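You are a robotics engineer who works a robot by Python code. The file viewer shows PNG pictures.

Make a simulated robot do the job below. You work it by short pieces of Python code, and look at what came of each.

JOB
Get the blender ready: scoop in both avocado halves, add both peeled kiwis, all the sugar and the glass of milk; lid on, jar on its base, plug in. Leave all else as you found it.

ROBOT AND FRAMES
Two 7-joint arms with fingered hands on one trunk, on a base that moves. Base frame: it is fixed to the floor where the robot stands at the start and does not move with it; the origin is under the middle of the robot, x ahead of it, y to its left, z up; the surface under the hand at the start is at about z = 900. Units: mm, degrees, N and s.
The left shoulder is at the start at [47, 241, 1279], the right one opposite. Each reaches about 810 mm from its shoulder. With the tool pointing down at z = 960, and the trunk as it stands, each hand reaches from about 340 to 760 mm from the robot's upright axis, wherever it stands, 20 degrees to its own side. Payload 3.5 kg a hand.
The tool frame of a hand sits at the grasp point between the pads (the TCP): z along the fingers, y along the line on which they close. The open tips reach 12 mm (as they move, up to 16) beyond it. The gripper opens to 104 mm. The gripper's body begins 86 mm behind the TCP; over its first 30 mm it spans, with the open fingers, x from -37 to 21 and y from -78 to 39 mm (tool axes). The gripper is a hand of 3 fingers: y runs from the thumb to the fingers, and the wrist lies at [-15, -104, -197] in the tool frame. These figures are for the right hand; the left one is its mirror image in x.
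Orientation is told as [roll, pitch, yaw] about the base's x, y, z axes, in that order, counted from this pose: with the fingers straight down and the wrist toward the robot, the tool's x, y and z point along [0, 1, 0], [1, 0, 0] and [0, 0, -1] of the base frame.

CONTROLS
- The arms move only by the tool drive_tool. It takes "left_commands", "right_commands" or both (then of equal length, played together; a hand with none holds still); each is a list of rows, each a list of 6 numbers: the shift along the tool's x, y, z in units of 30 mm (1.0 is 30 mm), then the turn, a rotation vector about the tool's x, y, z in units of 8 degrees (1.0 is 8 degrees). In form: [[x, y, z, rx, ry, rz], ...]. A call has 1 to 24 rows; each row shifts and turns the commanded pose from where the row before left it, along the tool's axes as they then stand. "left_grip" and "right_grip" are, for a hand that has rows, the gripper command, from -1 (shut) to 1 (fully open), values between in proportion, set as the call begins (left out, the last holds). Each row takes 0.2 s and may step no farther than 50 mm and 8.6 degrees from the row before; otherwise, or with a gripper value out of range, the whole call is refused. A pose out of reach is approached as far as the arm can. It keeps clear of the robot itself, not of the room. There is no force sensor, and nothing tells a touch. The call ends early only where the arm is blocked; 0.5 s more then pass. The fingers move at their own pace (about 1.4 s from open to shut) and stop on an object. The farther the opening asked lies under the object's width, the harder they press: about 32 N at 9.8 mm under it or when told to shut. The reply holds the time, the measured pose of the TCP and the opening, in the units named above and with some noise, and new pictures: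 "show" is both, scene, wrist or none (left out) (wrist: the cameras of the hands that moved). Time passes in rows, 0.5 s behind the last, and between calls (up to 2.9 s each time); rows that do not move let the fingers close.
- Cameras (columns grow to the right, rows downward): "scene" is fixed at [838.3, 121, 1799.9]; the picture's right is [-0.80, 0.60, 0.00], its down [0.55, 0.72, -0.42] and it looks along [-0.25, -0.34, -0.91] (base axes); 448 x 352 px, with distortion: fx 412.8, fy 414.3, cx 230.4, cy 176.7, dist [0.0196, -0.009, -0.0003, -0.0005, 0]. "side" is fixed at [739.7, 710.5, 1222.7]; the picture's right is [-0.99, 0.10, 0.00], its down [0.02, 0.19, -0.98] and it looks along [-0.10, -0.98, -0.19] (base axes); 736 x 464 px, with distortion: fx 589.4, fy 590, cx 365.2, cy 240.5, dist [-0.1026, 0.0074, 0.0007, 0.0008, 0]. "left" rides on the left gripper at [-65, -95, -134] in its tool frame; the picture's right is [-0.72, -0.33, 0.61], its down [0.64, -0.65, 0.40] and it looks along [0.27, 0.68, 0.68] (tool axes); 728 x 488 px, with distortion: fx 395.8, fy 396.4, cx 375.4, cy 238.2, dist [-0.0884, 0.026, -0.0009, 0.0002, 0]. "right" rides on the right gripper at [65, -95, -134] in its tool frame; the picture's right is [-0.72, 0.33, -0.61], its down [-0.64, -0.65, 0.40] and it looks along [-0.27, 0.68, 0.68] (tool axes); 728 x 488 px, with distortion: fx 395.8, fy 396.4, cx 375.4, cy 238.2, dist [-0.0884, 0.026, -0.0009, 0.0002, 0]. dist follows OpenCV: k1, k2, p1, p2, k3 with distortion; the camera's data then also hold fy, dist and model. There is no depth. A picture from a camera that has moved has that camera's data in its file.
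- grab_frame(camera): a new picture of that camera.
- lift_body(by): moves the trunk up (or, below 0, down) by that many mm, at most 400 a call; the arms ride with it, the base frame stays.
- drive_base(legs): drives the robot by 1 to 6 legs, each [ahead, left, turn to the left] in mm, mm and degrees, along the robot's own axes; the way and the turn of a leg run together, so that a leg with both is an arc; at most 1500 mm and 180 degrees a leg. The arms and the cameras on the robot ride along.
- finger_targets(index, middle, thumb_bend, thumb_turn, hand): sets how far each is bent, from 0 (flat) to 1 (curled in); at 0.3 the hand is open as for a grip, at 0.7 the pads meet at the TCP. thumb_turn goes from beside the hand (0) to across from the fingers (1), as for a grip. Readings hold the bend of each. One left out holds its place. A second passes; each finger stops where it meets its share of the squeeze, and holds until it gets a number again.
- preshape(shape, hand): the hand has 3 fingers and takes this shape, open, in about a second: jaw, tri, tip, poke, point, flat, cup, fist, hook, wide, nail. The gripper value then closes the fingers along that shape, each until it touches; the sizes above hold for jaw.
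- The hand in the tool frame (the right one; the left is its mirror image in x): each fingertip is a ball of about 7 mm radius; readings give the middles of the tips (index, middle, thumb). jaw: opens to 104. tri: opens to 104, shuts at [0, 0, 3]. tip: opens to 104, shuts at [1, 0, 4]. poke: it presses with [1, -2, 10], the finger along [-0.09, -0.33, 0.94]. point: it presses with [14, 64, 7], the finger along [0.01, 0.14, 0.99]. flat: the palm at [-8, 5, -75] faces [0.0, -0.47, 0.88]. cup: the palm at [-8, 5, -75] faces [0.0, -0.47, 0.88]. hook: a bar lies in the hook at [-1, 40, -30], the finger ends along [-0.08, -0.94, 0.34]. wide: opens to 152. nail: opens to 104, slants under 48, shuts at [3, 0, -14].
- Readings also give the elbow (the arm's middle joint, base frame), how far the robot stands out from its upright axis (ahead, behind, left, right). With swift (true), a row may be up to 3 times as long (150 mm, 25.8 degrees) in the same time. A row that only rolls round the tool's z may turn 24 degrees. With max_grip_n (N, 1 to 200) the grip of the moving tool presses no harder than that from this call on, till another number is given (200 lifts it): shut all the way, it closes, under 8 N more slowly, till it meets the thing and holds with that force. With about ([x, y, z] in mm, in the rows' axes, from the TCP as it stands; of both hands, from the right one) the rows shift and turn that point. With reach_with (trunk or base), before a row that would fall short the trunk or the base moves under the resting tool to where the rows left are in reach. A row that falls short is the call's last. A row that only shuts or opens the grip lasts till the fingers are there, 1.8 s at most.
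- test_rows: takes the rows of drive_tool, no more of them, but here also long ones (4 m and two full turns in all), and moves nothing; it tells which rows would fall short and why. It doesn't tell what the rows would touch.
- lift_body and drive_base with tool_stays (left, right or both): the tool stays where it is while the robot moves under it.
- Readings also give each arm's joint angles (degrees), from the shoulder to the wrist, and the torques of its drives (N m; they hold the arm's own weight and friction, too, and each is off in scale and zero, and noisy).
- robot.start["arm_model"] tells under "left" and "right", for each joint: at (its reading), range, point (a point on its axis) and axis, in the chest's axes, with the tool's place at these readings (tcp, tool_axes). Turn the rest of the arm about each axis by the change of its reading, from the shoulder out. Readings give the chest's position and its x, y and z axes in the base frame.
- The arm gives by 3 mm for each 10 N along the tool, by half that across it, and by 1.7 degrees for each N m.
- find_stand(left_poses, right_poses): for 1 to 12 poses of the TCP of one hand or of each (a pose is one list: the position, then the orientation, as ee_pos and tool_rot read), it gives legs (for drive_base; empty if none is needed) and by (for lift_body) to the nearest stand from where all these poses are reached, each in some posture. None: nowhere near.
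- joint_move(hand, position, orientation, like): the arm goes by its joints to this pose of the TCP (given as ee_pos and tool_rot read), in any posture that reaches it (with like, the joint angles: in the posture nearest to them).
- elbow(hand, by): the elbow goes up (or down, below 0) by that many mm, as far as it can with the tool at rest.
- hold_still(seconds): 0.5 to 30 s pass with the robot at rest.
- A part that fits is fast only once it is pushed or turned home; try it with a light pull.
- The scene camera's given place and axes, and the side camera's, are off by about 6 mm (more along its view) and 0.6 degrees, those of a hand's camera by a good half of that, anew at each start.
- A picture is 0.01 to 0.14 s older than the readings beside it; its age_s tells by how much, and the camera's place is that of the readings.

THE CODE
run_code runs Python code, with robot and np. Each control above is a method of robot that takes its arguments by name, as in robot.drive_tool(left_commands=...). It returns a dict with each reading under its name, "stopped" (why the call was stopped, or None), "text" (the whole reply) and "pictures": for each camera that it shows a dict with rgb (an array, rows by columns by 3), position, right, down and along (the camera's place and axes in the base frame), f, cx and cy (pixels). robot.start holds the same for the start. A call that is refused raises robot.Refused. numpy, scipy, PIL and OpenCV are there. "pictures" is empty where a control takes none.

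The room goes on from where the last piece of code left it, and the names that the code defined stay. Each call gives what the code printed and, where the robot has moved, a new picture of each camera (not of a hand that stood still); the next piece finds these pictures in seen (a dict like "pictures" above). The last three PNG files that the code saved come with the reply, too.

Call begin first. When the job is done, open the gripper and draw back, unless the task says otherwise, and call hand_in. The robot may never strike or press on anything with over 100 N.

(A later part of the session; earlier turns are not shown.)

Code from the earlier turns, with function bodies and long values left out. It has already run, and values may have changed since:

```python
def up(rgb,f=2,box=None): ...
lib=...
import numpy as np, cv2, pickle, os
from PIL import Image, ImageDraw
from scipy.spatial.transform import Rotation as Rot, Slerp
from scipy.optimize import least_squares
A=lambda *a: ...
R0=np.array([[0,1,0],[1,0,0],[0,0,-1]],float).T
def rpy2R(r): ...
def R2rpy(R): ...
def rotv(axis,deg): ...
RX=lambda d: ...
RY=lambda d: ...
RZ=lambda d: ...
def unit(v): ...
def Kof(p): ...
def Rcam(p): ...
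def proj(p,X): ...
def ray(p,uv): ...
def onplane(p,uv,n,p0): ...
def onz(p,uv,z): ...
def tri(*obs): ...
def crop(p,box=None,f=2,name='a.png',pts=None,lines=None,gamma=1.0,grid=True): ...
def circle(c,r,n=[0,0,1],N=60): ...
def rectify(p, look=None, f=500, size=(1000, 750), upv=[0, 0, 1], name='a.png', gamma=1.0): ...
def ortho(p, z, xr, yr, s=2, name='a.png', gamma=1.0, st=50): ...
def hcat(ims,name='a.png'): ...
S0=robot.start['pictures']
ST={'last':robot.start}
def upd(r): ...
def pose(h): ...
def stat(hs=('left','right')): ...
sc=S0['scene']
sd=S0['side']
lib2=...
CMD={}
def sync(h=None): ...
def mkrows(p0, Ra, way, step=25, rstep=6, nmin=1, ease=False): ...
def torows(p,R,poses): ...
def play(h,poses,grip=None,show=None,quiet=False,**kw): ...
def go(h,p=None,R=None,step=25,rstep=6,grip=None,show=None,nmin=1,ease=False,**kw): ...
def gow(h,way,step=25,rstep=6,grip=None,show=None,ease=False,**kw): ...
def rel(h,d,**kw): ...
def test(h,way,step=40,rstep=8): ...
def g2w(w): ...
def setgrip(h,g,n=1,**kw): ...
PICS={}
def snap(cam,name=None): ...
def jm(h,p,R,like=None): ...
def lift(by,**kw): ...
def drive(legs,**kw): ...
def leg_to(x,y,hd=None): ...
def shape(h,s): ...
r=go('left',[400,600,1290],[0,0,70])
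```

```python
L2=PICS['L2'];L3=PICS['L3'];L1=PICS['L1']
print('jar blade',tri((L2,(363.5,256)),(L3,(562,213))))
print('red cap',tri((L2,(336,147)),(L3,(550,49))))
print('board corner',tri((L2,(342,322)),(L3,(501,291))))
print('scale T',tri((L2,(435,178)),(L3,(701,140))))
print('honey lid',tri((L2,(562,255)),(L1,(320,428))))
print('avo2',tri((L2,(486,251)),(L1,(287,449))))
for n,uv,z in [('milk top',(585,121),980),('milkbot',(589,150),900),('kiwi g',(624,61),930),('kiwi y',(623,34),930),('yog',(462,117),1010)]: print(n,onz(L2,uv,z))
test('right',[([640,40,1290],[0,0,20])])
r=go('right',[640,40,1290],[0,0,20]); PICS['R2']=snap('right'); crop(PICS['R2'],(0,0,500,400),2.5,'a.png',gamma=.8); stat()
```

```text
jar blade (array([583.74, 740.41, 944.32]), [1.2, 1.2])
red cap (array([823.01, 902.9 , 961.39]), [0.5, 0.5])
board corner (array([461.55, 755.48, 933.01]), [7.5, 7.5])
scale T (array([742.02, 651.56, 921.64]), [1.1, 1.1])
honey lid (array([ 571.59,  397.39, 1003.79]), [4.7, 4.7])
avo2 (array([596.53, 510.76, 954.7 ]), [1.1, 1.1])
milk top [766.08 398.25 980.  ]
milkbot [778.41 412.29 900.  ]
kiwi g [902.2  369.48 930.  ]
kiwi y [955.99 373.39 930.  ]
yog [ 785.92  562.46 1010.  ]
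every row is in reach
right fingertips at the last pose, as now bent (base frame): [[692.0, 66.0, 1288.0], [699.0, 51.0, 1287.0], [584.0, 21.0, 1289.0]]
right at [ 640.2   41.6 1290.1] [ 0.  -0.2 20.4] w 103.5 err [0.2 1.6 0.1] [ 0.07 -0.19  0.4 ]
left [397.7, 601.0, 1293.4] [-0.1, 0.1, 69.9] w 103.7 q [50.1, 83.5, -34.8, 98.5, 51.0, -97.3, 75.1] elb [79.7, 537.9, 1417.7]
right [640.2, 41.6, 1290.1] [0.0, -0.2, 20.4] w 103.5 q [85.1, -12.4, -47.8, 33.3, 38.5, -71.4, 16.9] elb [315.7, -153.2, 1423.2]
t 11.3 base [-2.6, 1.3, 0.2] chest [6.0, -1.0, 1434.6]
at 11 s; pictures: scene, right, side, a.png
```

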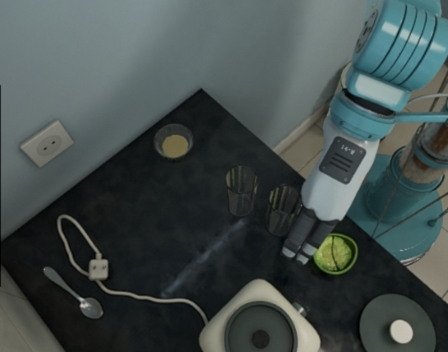

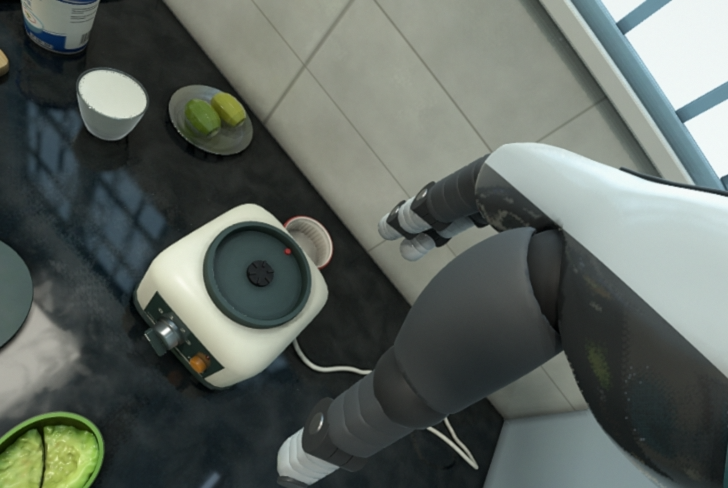

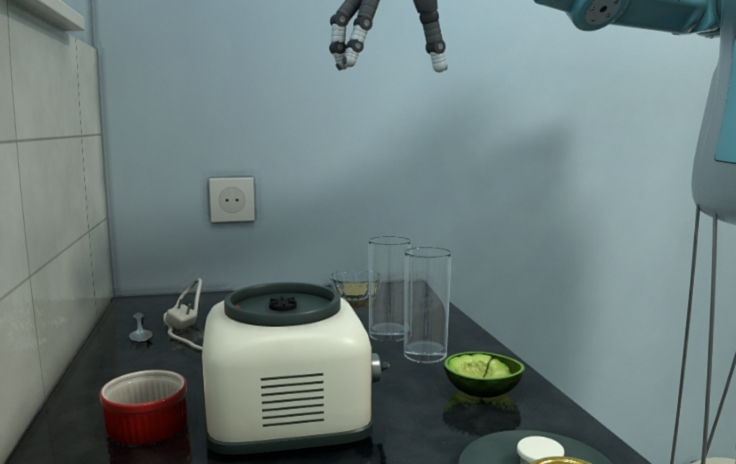

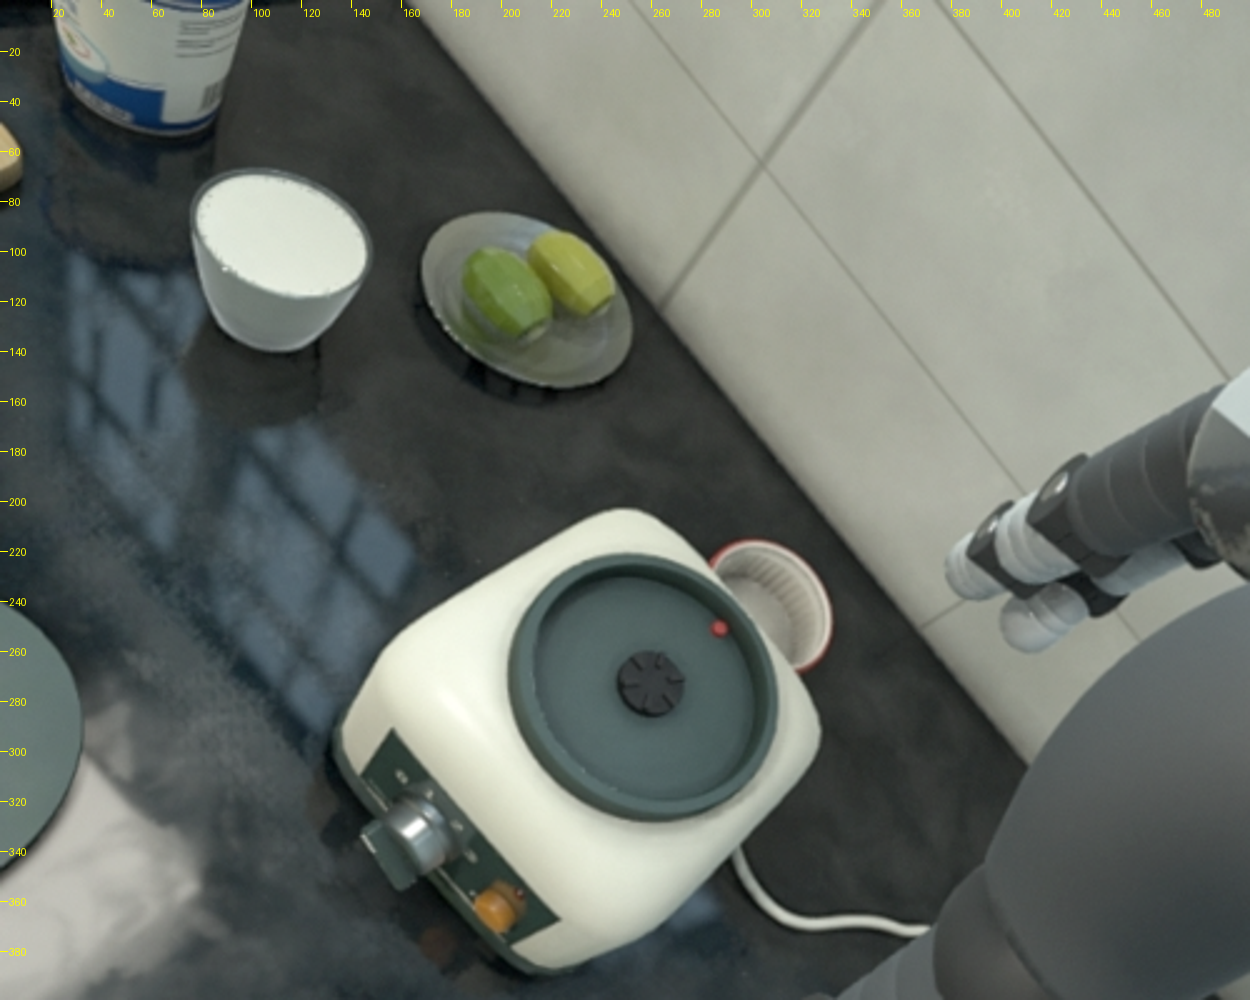

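```python
CAMT={'right':(A(65,-95,-134),np.array([[-0.7189,0.3275,-0.6131],[-0.6414,-0.6526,0.4034],[-0.2679,0.6833,0.6792]])),
      'left':(A(-65,-95,-134),np.array([[-0.7188,-0.3256,0.6143],[0.6408,-0.6531,0.4036],[0.2698,0.6838,0.678]]))}
def lookpose(h,target,rpy,dist,uv=None):
    R=rpy2R(rpy) if np.ndim(rpy)==1 else rpy
    if uv is None: uv=(235,200) if h=='right' else (515,200)
    c,M=CAMT[h]; d=unit(A((uv[0]-375.4)/395.8,(uv[1]-238.2)/396.4,1)@M)
    cam=A(target)-R@d*dist
    return cam-R@c, R
p,R=lookpose('right',[515,76,930],[0,15,30],300); print(p)
test('right',[(p,R)])
p,R=lookpose('right',[515,76,930],[0,0,30],320); print(p)
test('right',[(p,R)])
```

```text
[ 509.56  -18.1  1055.2 ]
every row is in reach
right fingertips at the last pose, as now bent (base frame): [[554.0, 15.0, 1038.0], [563.0, 1.0, 1037.0], [459.0, -46.0, 1070.0]]
[ 473.25  -40.13 1053.64]
every row is in reach
right fingertips at the last pose, as now bent (base frame): [[520.0, -5.0, 1052.0], [529.0, -20.0, 1051.0], [422.0, -69.0, 1053.0]]
at 11 s; pictures: scene, side
```

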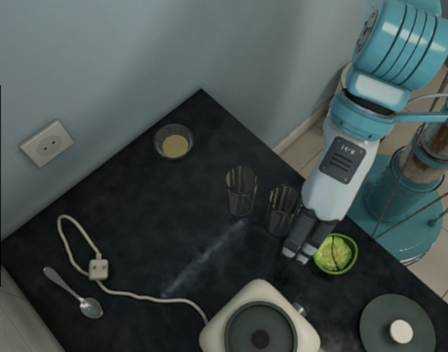

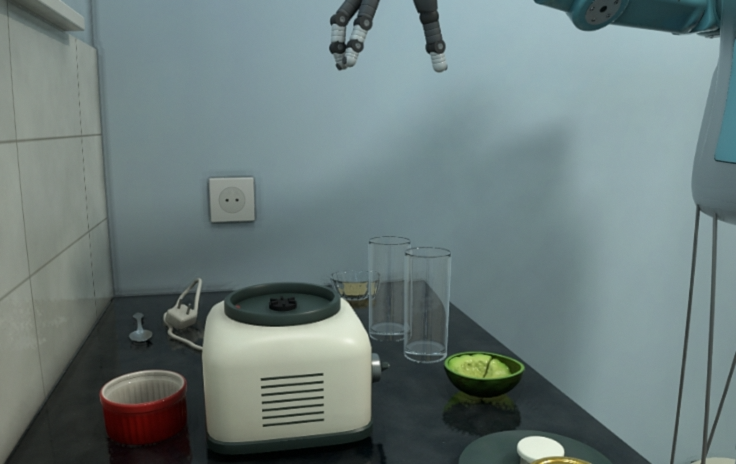

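```python
p,R=lookpose('right',[515,76,930],[0,5,10],350); print(p)
r=gow('right',[([480,0,1200],R),(p,R)]); PICS['R3']=snap('right'); crop(PICS['R3'],(135,110,335,290),5,'a.png',gamma=.9); stat('right')
```

```text
[ 431.92  -20.97 1086.99]
right at [ 431.1  -20.9 1087. ] [-0.1  5.1 10. ] w 103.5 err [-0.82  0.07  0.01] [-0.12  0.08  0.01]
right [431.1, -20.9, 1087.0] [-0.1, 5.1, 10.0] w 103.5 q [53.4, 19.6, -73.3, 105.0, 27.1, -87.1, 64.9] elb [263.6, -314.0, 1257.2]
t 14.9 base [-2.6, 1.3, 0.2] chest [5.7, 0.9, 1430.6]
at 15 s; pictures: scene, right, side, a.png
```

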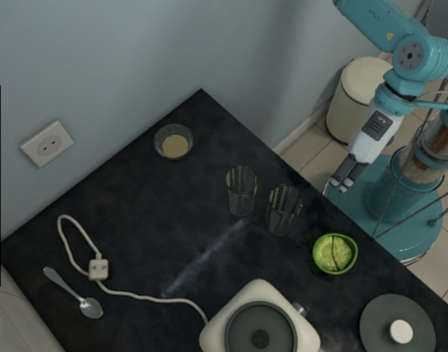

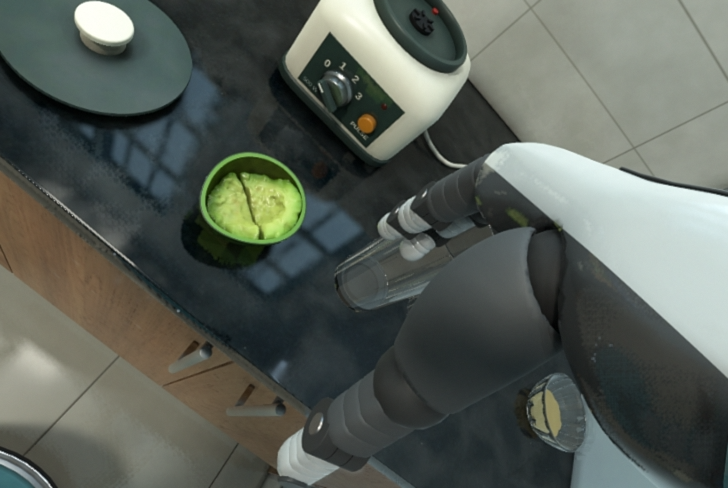

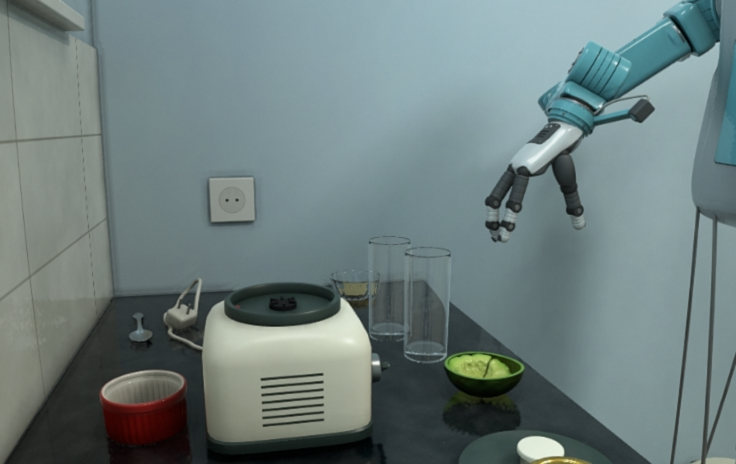

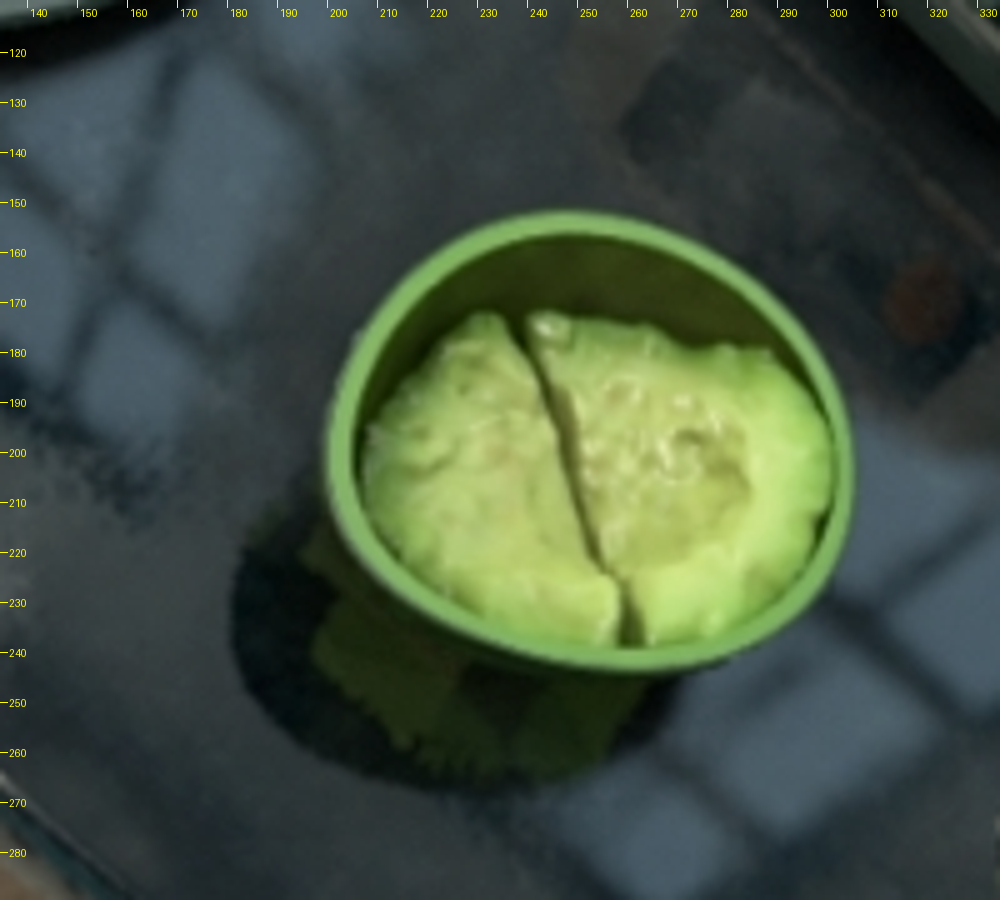

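```python
r=gow('right',[([431,-21,1200],None),([450,-150,1280],[0,0,10])])
r=go('left',[420,330,1290],[0,0,20])
drive([leg_to(0,520,7)]); stat()
PICS['R4']=snap('right'); PICS['L4']=snap('left')
```

```text
right at [ 449.  -149.4 1281.5] [ 0.2  0.1 10.3] w 103.5 err [-1.   0.6  1.5] [0.18 0.13 0.3 ]
left at [ 421.8  330.  1293. ] [ 0.4  0.  20.4] w 103.7 err [1.8 0.  3. ] [0.38 0.14 0.4 ]
base [-25.1, 510.7, 6.5]
left [354.3, 885.9, 1292.4] [0.3, 0.0, 26.5] w 103.7 q [59.6, 65.6, -40.0, 128.6, 56.0, -102.3, 65.8] elb [73.6, 1032.0, 1372.4]
right [439.4, 414.1, 1280.8] [0.1, 0.0, 16.7] w 103.5 q [66.6, 38.6, -50.5, 121.9, 51.6, -100.1, 53.4] elb [282.3, 132.3, 1344.1]
t 23.8 base [-25.1, 510.7, 6.5] chest [-19.1, 511.4, 1430.4]
at 24 s; pictures: scene, right, left, side
```

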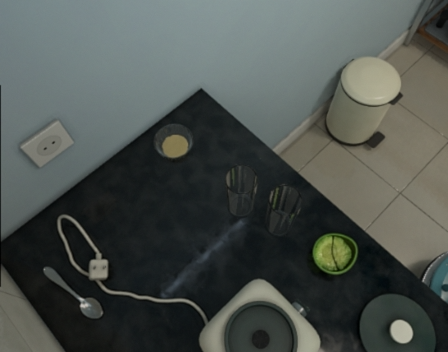

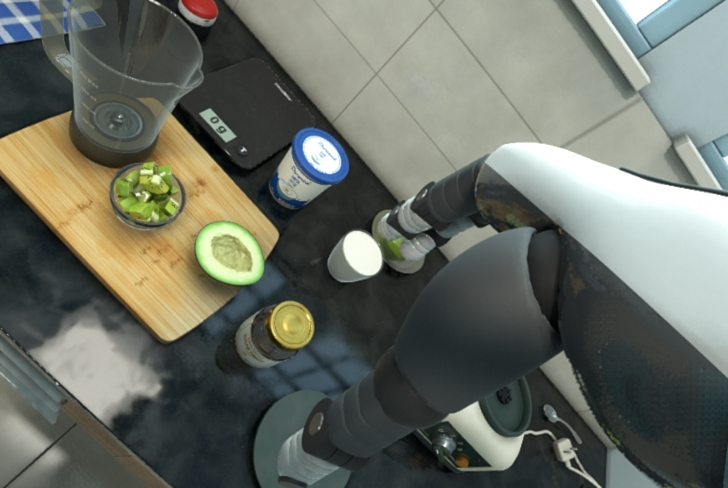

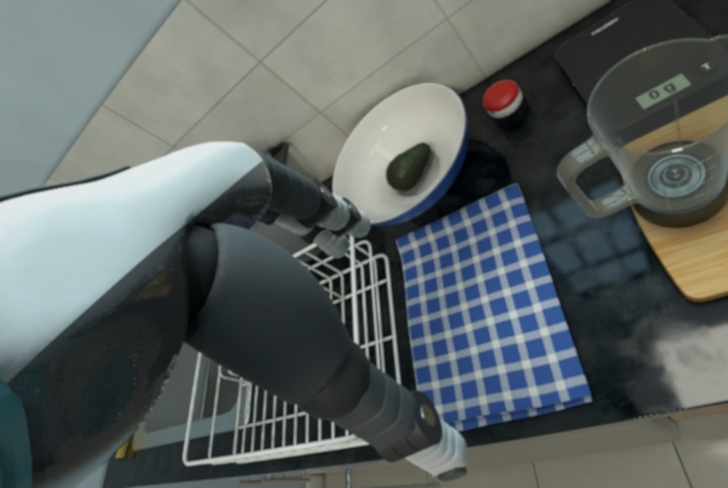

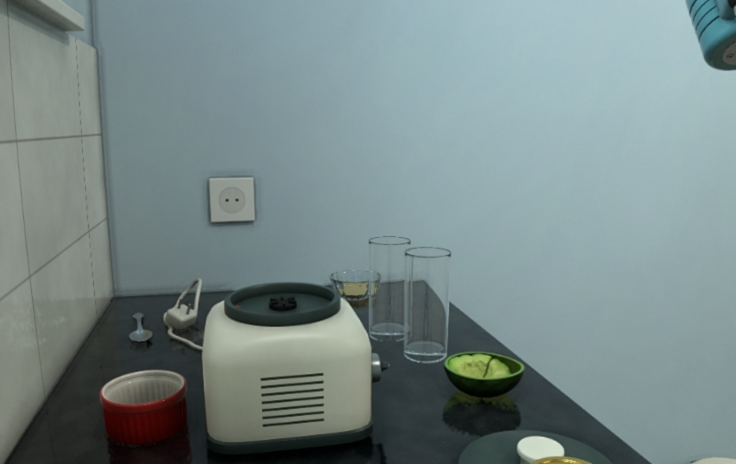

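```python
p,R=lookpose('right',[596,511,950],[0,5,15],310); print(p)
r=go('right',p,R); PICS['R5']=snap('right'); crop(PICS['R5'],(150,115,330,285),5.5,'a.png',gamma=1); stat('right')
crop(PICS['R4'],(0,0,300,260),4,'b.png')
```

```text
[ 541.26  414.3  1072.85]
right at [ 542.5  412.4 1072.9] [-0.2  5.2 15.1] w 103.5 err [ 1.24 -1.9   0.05] [-0.24  0.14  0.12]
right [542.5, 412.4, 1072.9] [-0.2, 5.2, 15.1] w 103.5 q [54.0, 29.8, -61.1, 84.0, 37.9, -68.6, 39.4] elb [268.2, 174.6, 1274.7]
t 26.1 base [-25.1, 510.9, 6.5] chest [-19.0, 511.0, 1430.0]
at 26 s; pictures: scene, right, side, a.png, b.png
```

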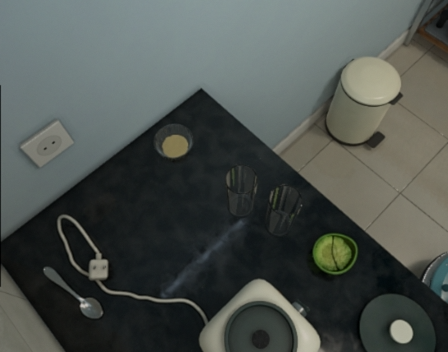

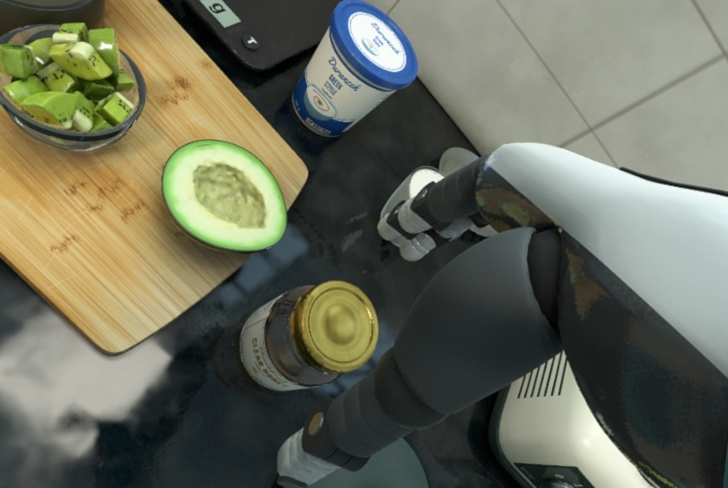

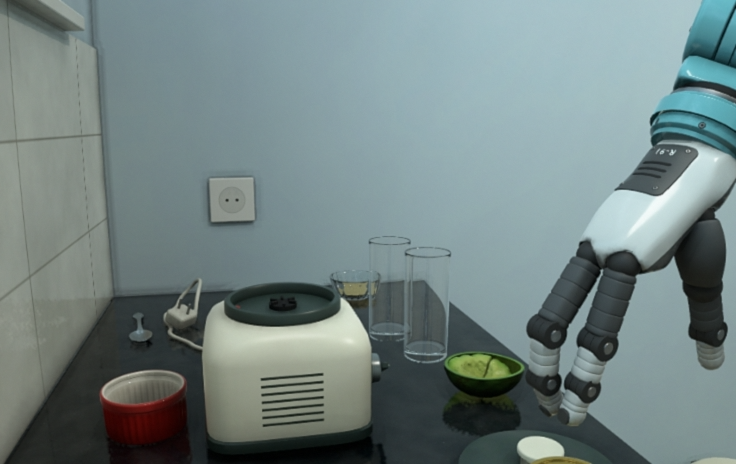

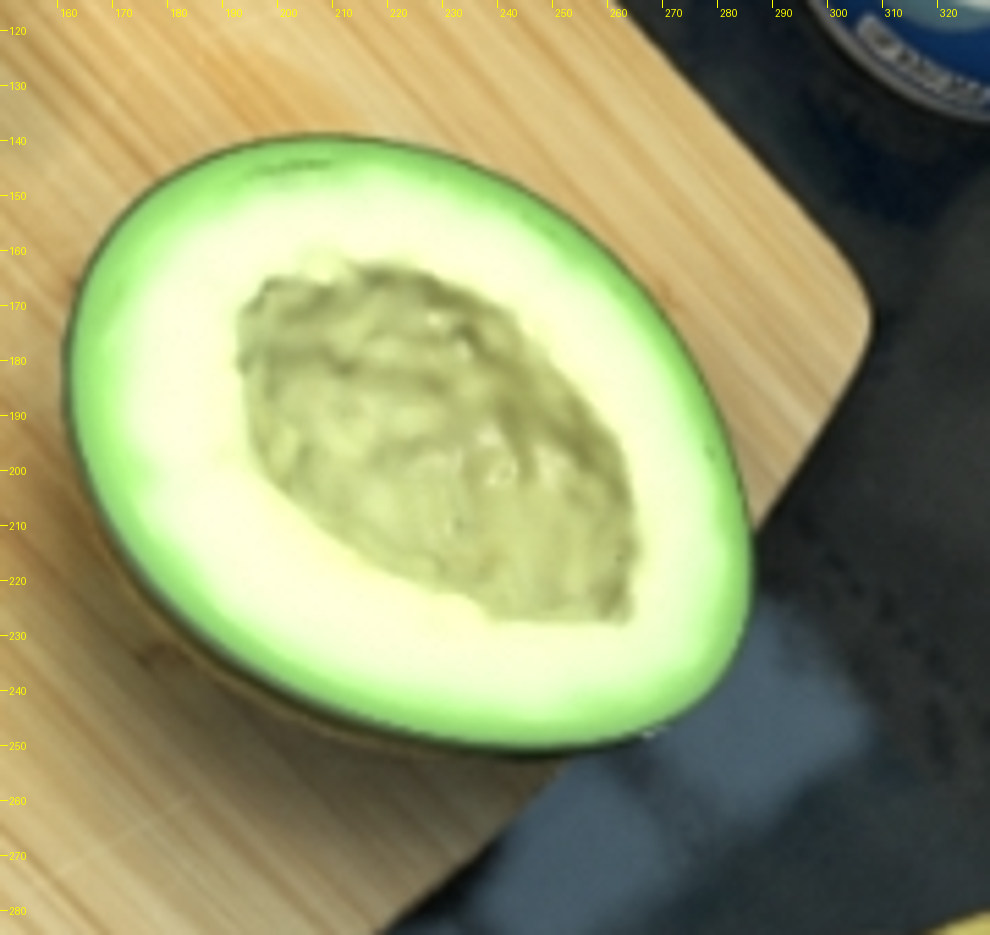

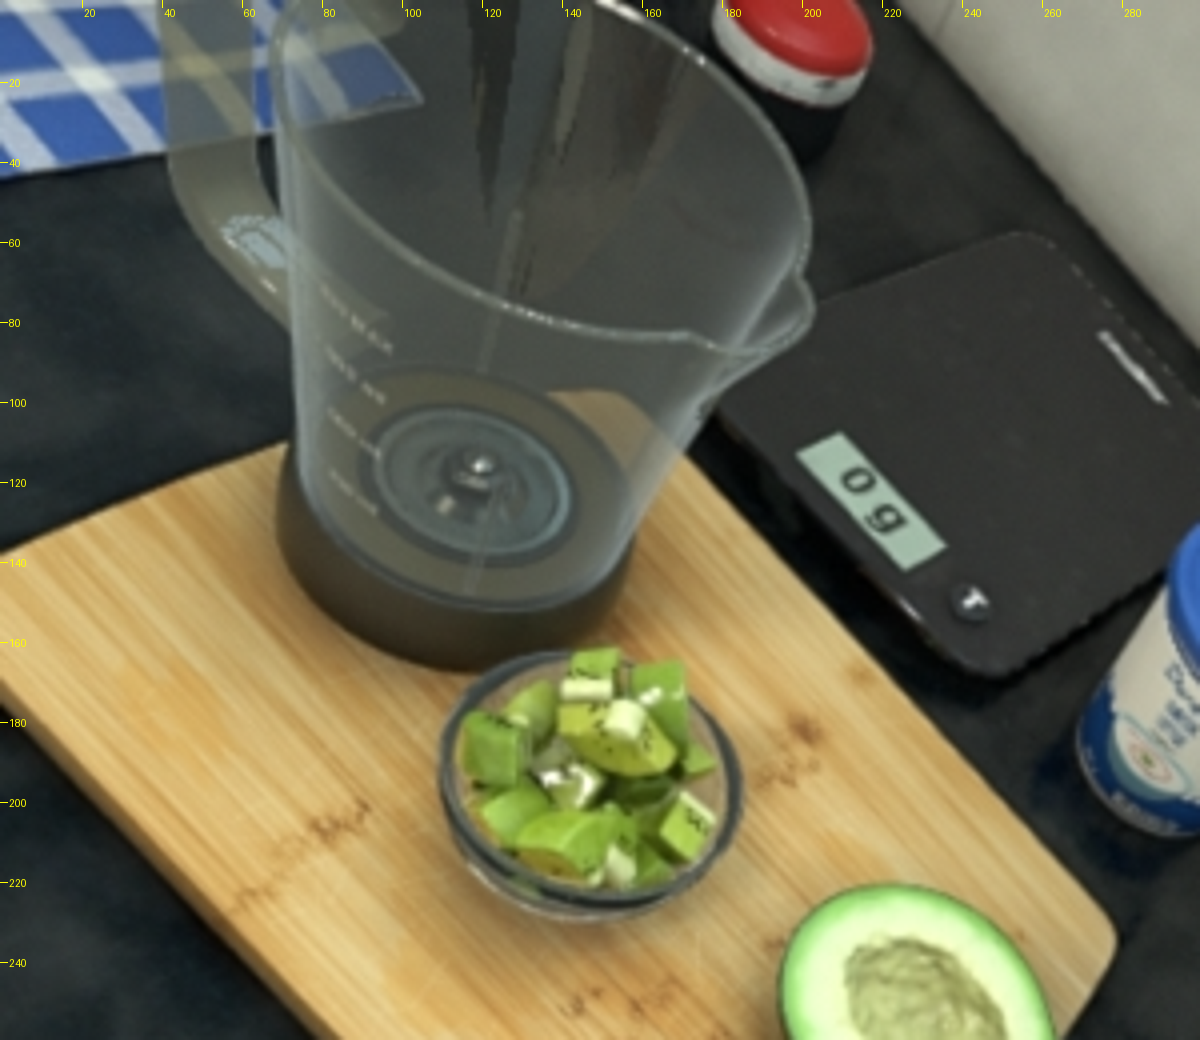

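```python
def snap(cam,name=None):
    r=robot.grab_frame(camera=cam); p=r['pictures'][cam]
    if cam in('left','right'):
        p['hand']=cam
    p['cam']=cam
    if name: PICS[name]=p
    return p
rr=robot.grab_frame(camera='right'); print([k for k in rr.keys()]); print(rr['text'][:600])
r=rel('right',[-30,0,150])
views=[([0,0,45],480),([0,-25,40],500),([20,0,25],480),([-20,-5,20],470),([0,10,60],500)]
for i,(o,d) in enumerate(views):
    p,R=lookpose('right',[590,660,980],o,d); print(p)
    rr=robot.test_rows(right_commands=torows(*CMD['right'],[(p,R)])); print(rr['text'][:200])
```

```text
['stopped', 'text', 'taken', 'pictures']
taken
right at [ 510.6  410.9 1225. ] [-0.2  4.9 15. ] w 103.5 err [-0.66 -3.4   2.15] [-0.17 -0.15  0.02]
[ 518.02  464.93 1232.46]
every row is in reach
right fingertips at the last pose, as now bent (base frame): [[554.0, 509.0, 1229.0], [567.0, 497.0, 1228.0], [476.0, 422.0, 1231.0]]
[ 420.28  402.77 1138.6 ]
every row is in reach
right fingertips at the last pose, as now bent (base frame): [[457.0, 440.0, 1160.0], [469.0, 428.0, 1160.0], [379.0, 367.0, 1112.0]]
[ 489.91  427.81 1187.47]
every row is in reach
right fingertips at the last pose, as now bent (base frame): [[539.0, 457.0, 1187.0], [546.0, 443.0, 1180.0], [435.0, 402.0, 1186.0]]
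[ 396.76  592.04 1222.35]
every row is in reach
right fingertips at the last pose, as now bent (base frame): [[449.0, 615.0, 1223.0], [455.0, 600.0, 1228.0], [341.0, 570.0, 1215.0]]
[ 590.69  485.27 1279.33]
every row is in reach
right fingertips at the last pose, as now bent (base frame): [[613.0, 536.0, 1266.0], [628.0, 528.0, 1265.0], [561.0, 433.0, 1288.0]]
at 28 s; pictures: scene, right, side
```

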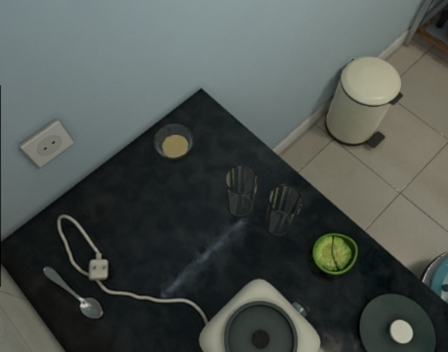

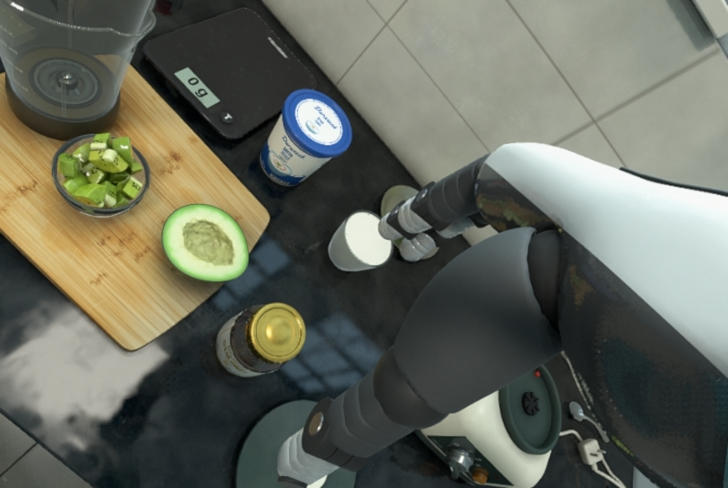

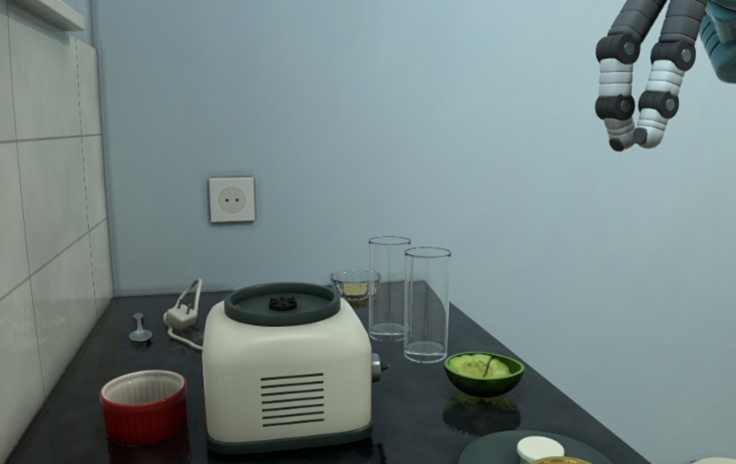

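```python
snap('right','R6')
ims=[]
for i,(o,d) in enumerate([views[k] for k in (0,4,2,1,3)]):
    p,R=lookpose('right',[590,660,980],o,d)
    r=go('right',p,R); upd(robot.hold_still(seconds=0.5)); q=snap('right','Rc%d'%i); ims.append(crop(q,(0,0,480,488),1,None))
hcat(ims[:3],'a.png'); hcat(ims[3:],'b.png')
r=go('right',[430,330,1270],[0,0,10])
```

```text
right at [ 518.3  463.9 1232.6] [ 0.   0.  44.8] w 103.5 err [ 0.28 -1.03  0.14] [ 0.  -0.  -0.2]
right at [ 590.7  484.4 1279.7] [ 0.  10.  60.2] w 103.5 err [ 0.01 -0.87  0.37] [ 0.  -0.   0.2]
right at [ 488.6  427.6 1187.5] [20.   0.  25.3] w 103.5 err [-1.31 -0.21  0.03] [ 0.  -0.   0.3]
right at [ 419.1  400.2 1138.6] [ -0.2 -25.   40. ] w 103.5 err [-1.18 -2.57  0.  ] [-0.14 -0.12 -0.08]
right at [ 395.   589.8 1222.3] [-20.2  -5.1  19.7] w 103.5 err [-1.76 -2.24 -0.05] [-0.15 -0.16 -0.32]
right at [ 430.1  327.5 1271.1] [-0.1  0.4 10.2] w 103.5 err [ 0.1 -2.5  1.1] [-0.17  0.38  0.2 ]
at 43 s; pictures: scene, right, side, a.png, b.png
```

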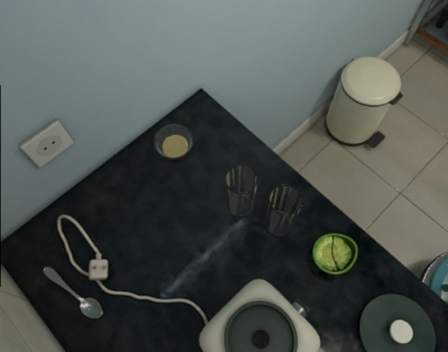

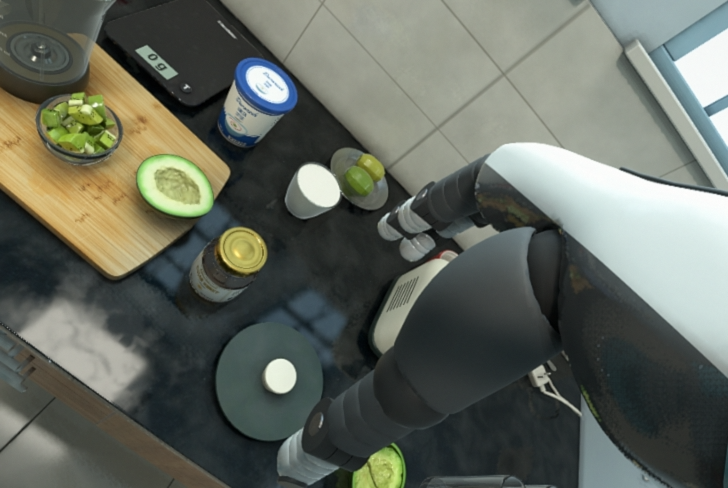

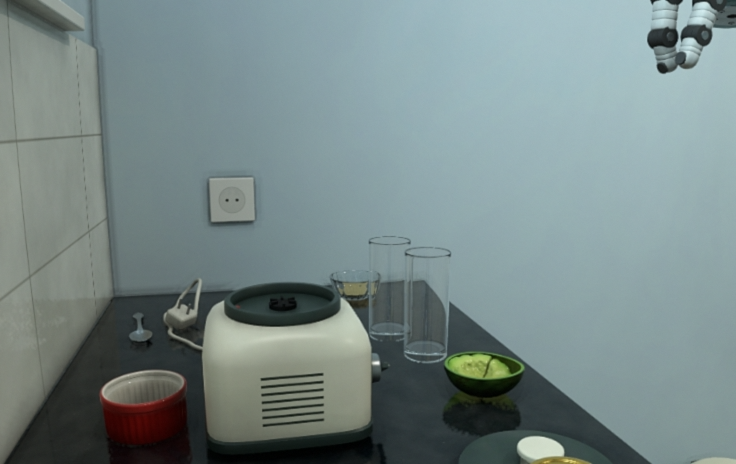

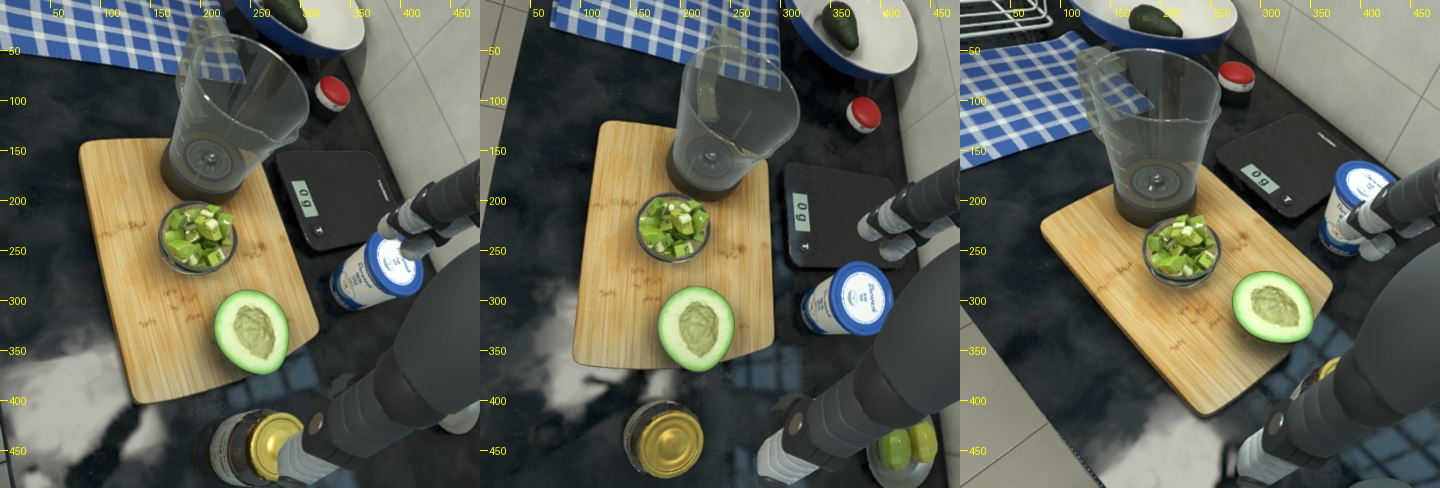

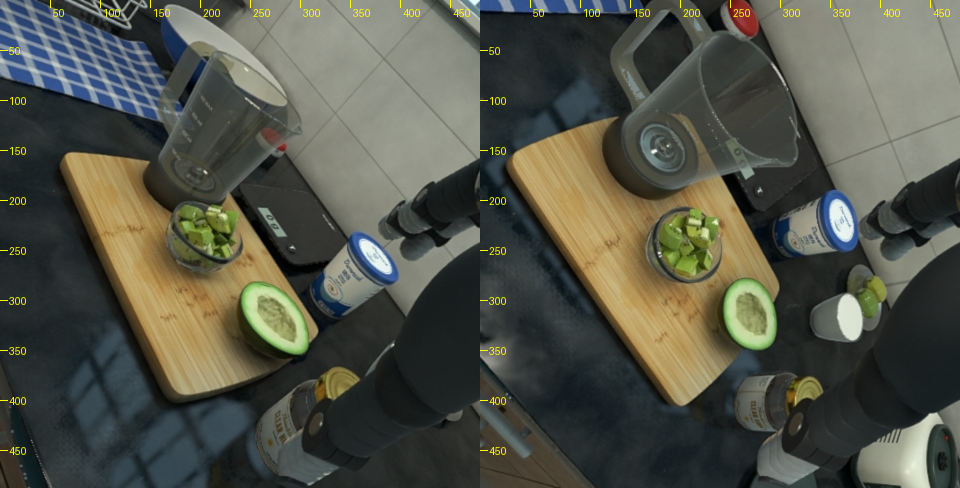

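```python
snap('right','R7')
viewsL=[([0,0,-10],520),([0,5,-45],540),([-15,0,-20],560),([0,-25,-20],540),([20,-5,-5],520)]
ims=[]
for i,(o,d) in enumerate(viewsL):
    p,R=lookpose('left',[590,660,980],o,d); print(p)
    rr=robot.test_rows(left_commands=torows(*CMD['left'],[(p,R)]))
    if not rr['text'].startswith('every') or p[2]<1160: print('skip',rr['text'][:200]); continue
    r=go('left',p,R); upd(robot.hold_still(seconds=0.5)); q=snap('left','Lc%d'%i); ims.append(crop(q,(250,0,728,488),1,None))
hcat(ims[:3],'a.png'); 
if ims[3:]: hcat(ims[3:],'b.png')
r=go('left',[380,850,1280],[0,0,10])
```

```text
[ 394.79  782.98 1263.94]
left at [ 395.3  781.9 1261.8] [ 0.1  0.2 -9.8] w 103.7 err [ 0.51 -1.08 -2.14] [0.13 0.18 0.2 ]
[ 511.93  862.61 1298.52]
left at [ 510.4  860.6 1300.2] [ -0.2   4.8 -45. ] w 103.7 err [-1.53 -2.01  1.68] [-0.28 -0.    0.02]
[ 424.33  898.76 1262.3 ]
left at [ 423.9  898.7 1263.4] [-14.9  -0.1 -20.2] w 103.7 err [-0.43 -0.06  1.1 ] [ 0.06 -0.13 -0.2 ]
[ 308.95  856.01 1156.61]
skip every row is in reach
left fingertips at the last pose, as now bent (base frame): [[357.0, 831.0, 1178.0], [364.0, 847.0, 1178.0], [259.0, 874.0, 1130.0]]
[ 350.94  665.69 1256.9 ]
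left at [ 352.1  665.6 1256.9] [20.3 -5.  -5.4] w 103.7 err [ 1.16 -0.09  0.  ] [ 0.3  -0.03 -0.37]
left at [ 381.3  849.  1281.4] [ 0.  -0.1  9.6] w 103.7 err [ 1.3 -1.   1.4] [ 0.02 -0.1  -0.4 ]
at 55 s; pictures: scene, left, side, a.png, b.png
```

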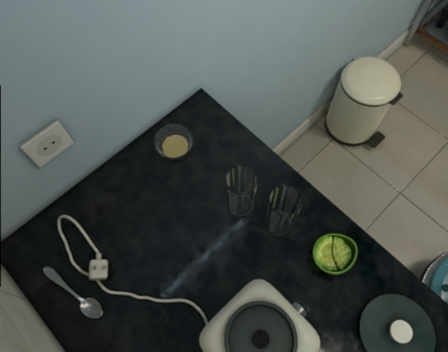

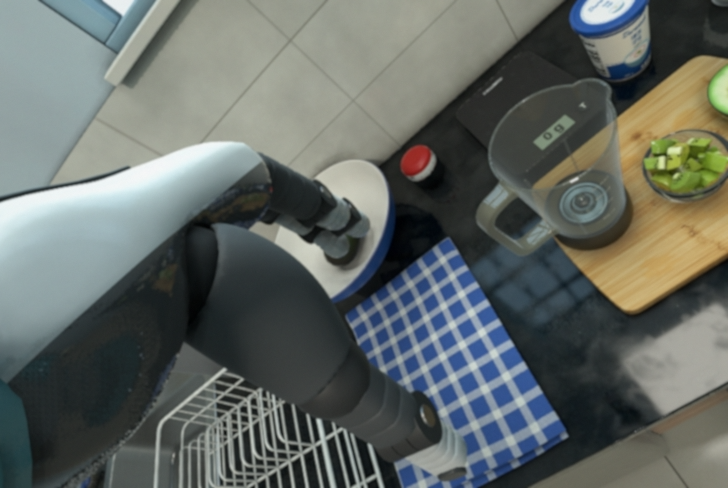

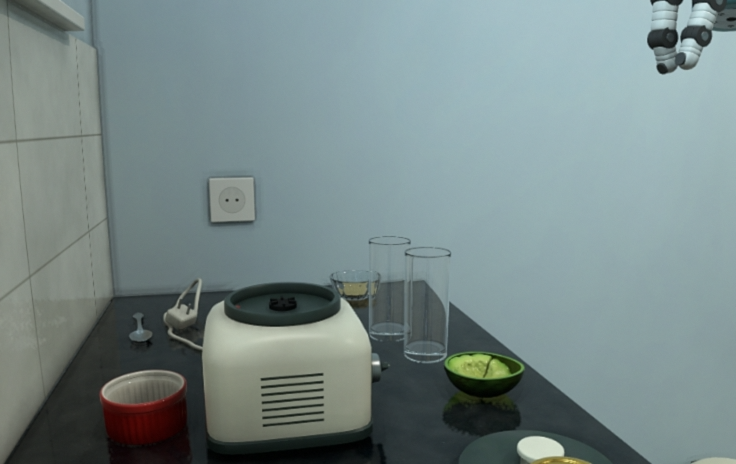

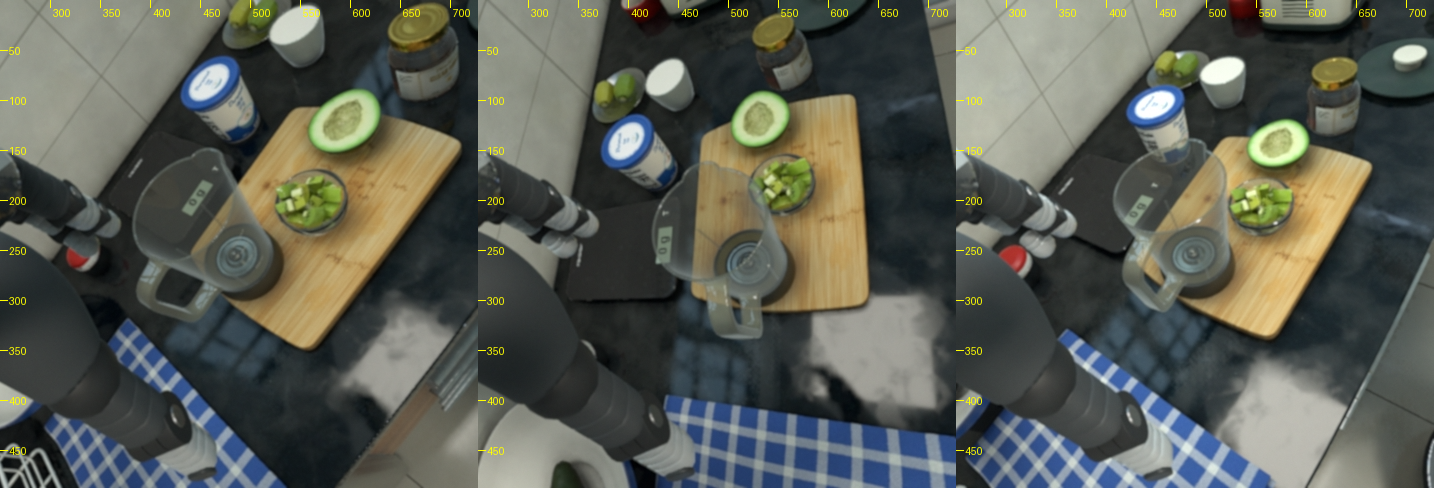

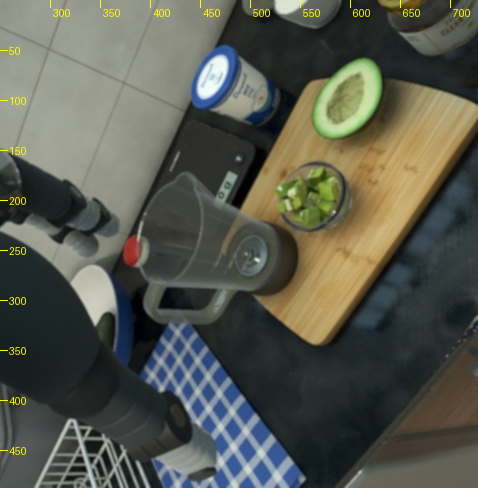

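```python
snap('left','L5')
for k,p in PICS.items(): p['cam']='left' if k[0]=='L' else 'right'
PICS['L0']=dict(S0['left'],cam='left'); PICS['R0']=dict(S0['right'],cam='right')
PICS['SC0']=dict(S0['scene'],cam='scene'); PICS['SD0']=dict(S0['side'],cam='side')
def handmask(cam):
    m=np.ones((488,728),np.uint8)*255
    poly=np.array([(368,215),(420,170),(490,135),(560,135),(728,175),(728,488),(268,488),(268,435),(380,345),(390,265)])
    if cam=='left': poly=np.c_[750-poly[:,0],poly[:,1]]; poly[poly[:,0]<30,0]=0
    cv2.fillPoly(m,[poly.astype(np.int32)],0); return m
sift=cv2.SIFT_create(contrastThreshold=0.015)
def feats(p,z=920,xr=(380,1080),yr=(-450,1150),s=1.3):
    xs=np.arange(xr[1],xr[0],-1/s); ys=np.arange(yr[1],yr[0],-1/s)
    Y,X=np.meshgrid(ys,xs); P=np.c_[X.ravel(),Y.ravel(),np.full(X.size,z)]
    uv=proj(p,P); d=P-p['position']; c=(d@A(p['along']))/np.linalg.norm(d,axis=1); uv[c<0.55]=np.nan
    uv=np.nan_to_num(uv,nan=-100).reshape(*X.shape,2).astype(np.float32)
    g=cv2.cvtColor(p['rgb'],cv2.COLOR_RGB2GRAY)
    im=cv2.remap(g,uv[...,0],uv[...,1],cv2.INTER_CUBIC)
    m=handmask(p['cam']) if p['cam'] in('left','right') else np.full(g.shape,255,np.uint8)
    m=cv2.erode(cv2.remap(m,uv[...,0],uv[...,1],cv2.INTER_NEAREST),np.ones((15,15),np.uint8))
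    kp,de=sift.detectAndCompute(im,m)
    keep=[i for i,k in enumerate(kp) if k.size<14]
    pts=np.array([kp[i].pt for i in keep])-0.25; de=de[keep]
    P=np.c_[xr[1]-pts[:,1]/s,yr[1]-pts[:,0]/s,np.full(len(pts),z)]
    return proj(p,P),de,P
names=[k for k in PICS if k not in('SD0',)]
F={k:feats(PICS[k]) for k in names}
print({k:len(F[k][0]) for k in names})
bf=cv2.BFMatcher()
M=[]
for i,a in enumerate(names):
    for b in names[i+1:]:
        if np.linalg.norm(PICS[a]['position']-PICS[b]['position'])<60: continue
        ms=bf.knnMatch(F[a][1],F[b][1],k=2)
        for m,n in ms:
            if m.distance<0.7*n.distance and np.linalg.norm(F[a][2][m.queryIdx]-F[b][2][m.trainIdx])<60:
                ua,ub=F[a][0][m.queryIdx],F[b][0][m.trainIdx]
                X,e=tri((PICS[a],ua),(PICS[b],ub))
                if e[0]<7 and 880<X[2]<1060: M.append((a,b,ua,ub,X,e[0]))
print(len(M),np.median([m[5] for m in M]))
from collections import Counter
print(Counter((m[0][0],m[1][0]) for m in M))
```

```text
{'L1': 356, 'R1': 777, 'L2': 462, 'L3': 523, 'R2': 666, 'R3': 575, 'R4': 1572, 'L4': 469, 'R5': 1370, 'R6': 1575, 'Rc0': 1852, 'Rc1': 1693, 'Rc2': 1437, 'Rc3': 1188, 'Rc4': 1362, 'R7': 1375, 'Lc0': 524, 'Lc1': 584, 'Lc2': 537, 'Lc4': 557, 'L5': 610, 'L0': 374, 'R0': 468, 'SC0': 459}
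8298 0.7
Counter({('R', 'R'): 5436, ('R', 'L'): 1232, ('L', 'R'): 841, ('L', 'L'): 773, ('R', 'S'): 10, ('L', 'S'): 6})
at 55 s; pictures: none, as the robot has not moved
```

```python
def camdir(p,uv):
    return ray(p,uv)@Rcam(p).T
MM=[m for m in M if m[0][0]!='S' and m[1][0]!='S']
vn=sorted(set([m[0] for m in MM]+[m[1] for m in MM])); vi={k:i for i,k in enumerate(vn)}
ia=np.array([vi[m[0]] for m in MM]); ib=np.array([vi[m[1]] for m in MM])
da=np.array([camdir(PICS[m[0]],m[2])[0] for m in MM]); db=np.array([camdir(PICS[m[1]],m[3])[0] for m in MM])
cnt=Counter(zip(ia,ib)); wt=np.array([min(1,np.sqrt(25/cnt[(a,b)])) for a,b in zip(ia,ib)])
Rs=np.array([Rcam(PICS[k]).T for k in vn]); Ps=np.array([PICS[k]['position'] for k in vn]); hs=np.array([0 if k[0]=='L' else 1 for k in vn])
def res(x,full=False):
    c=x[:12].reshape(2,6); v=x[12:].reshape(-1,6)
    Rm=Rot.from_rotvec(np.radians(c[:,3:])).as_matrix(); Rv=Rot.from_rotvec(np.radians(v[:,3:])).as_matrix()
    Rr=Rv@Rs@Rm[hs]; P=Ps+np.einsum('nij,nj->ni',Rs,c[hs,:3])+v[:,:3]
    A_=np.einsum('nij,nj->ni',Rr[ia],da); B_=np.einsum('nij,nj->ni',Rr[ib],db)
    n=np.cross(A_,B_); n/=np.linalg.norm(n,axis=1)[:,None]
    e=((P[ia]-P[ib])*n).sum(1)
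    if full: return e
    e=e/0.6; e=np.sign(e)*np.sqrt(np.log1p(e*e))*wt
    return np.r_[e,(c/A(3,3,3,.35,.35,.35)).ravel(),(v/A(.4,.4,.4,.07,.07,.07)).ravel()]
x0=np.zeros(12+6*len(vn)); sol=least_squares(res,x0,max_nfev=40)
print('before',np.median(abs(res(x0,1))),'after',np.median(abs(res(sol.x,1))))
print(sol.x[:12].reshape(2,6)); cov=np.linalg.inv(sol.jac.T@sol.jac); print('sd',np.sqrt(np.diag(cov))[:12].reshape(2,6))
v=sol.x[12:].reshape(-1,6); print(v.std(0))
CAL={'left':sol.x[:6].copy(),'right':sol.x[6:12].copy()}
```

```text
before 1.3643200269917308 after 0.21425915641566995
[[ 2.21 -0.38  2.95 -0.24 -0.17  0.01]
 [ 0.6  -0.71  4.64  0.25 -0.16  0.02]]
sd [[0.56 0.5  0.76 0.06 0.05 0.05]
 [0.62 0.45 0.69 0.05 0.05 0.05]]
[0.21 0.24 0.31 0.06 0.05 0.04]
at 55 s; pictures: none, as the robot has not moved
```

```python
def fix(p,cam=None):
    cam=cam or p['cam']; q=dict(p); q['cam']=cam
    raw=p.get('raw') or {k:A(p[k]) for k in('position','right','down','along')}
    q['raw']=raw; c=CAL.get(cam,np.zeros(6)); Rc=Rcam(raw).T
    Rn=Rc@Rot.from_rotvec(np.radians(c[3:])).as_matrix()
    q['position']=raw['position']+Rc@c[:3]; q['right'],q['down'],q['along']=Rn.T
    return q
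for k in PICS: PICS[k]=fix(PICS[k])
def snap(cam,name=None):
    p=fix(robot.grab_frame(camera=cam)['pictures'][cam],cam)
    if cam in('left','right'):
        # tool pose at the time of the picture, from the nominal camera pose
        c,Mx=CAMT[cam]; u,_,vt=np.linalg.svd(Mx); Rt=Rcam(p['raw']).T@(u@vt); p['tool']=(p['raw']['position']-Rt@c,Rt)
    if name: PICS[name]=p
    return p
def fitcircle(obs,x0,free=(1,1,1,1)):
    # obs: list of (pic, [uv..]); horizontal circle cx,cy,z,r
    free=np.array(free,bool); x0=A(x0)
    def f(y):
        x=x0.copy(); x[free]=y; o=[]
        for p,uv in obs:
            C=proj(p,circle(x[:3],x[3],N=721))
            for u in np.atleast_2d(uv):
                dd=np.linalg.norm(C-u,axis=1); i=min(np.nanargmin(dd),719); t=unit(C[i+1]-C[i]); w=u-C[i]; o.append(t[0]*w[1]-t[1]*w[0])
        return np.array(o)
    s=least_squares(f,x0[free],diff_step=1e-5); x=x0.copy(); x[free]=s.x; print('circle',x,'rms px',np.sqrt(np.mean(s.fun**2))); return x
crop(PICS['Rc4'],(110,0,330,210),5,'a.png',gamma=.7)
crop(PICS['Rc3'],(130,25,320,225),5,'b.png',gamma=.7)
crop(PICS['Rc1'],(170,15,340,210),5,'c.png',gamma=.7)
```

```text
at 55 s; pictures: a.png, b.png, c.png
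```

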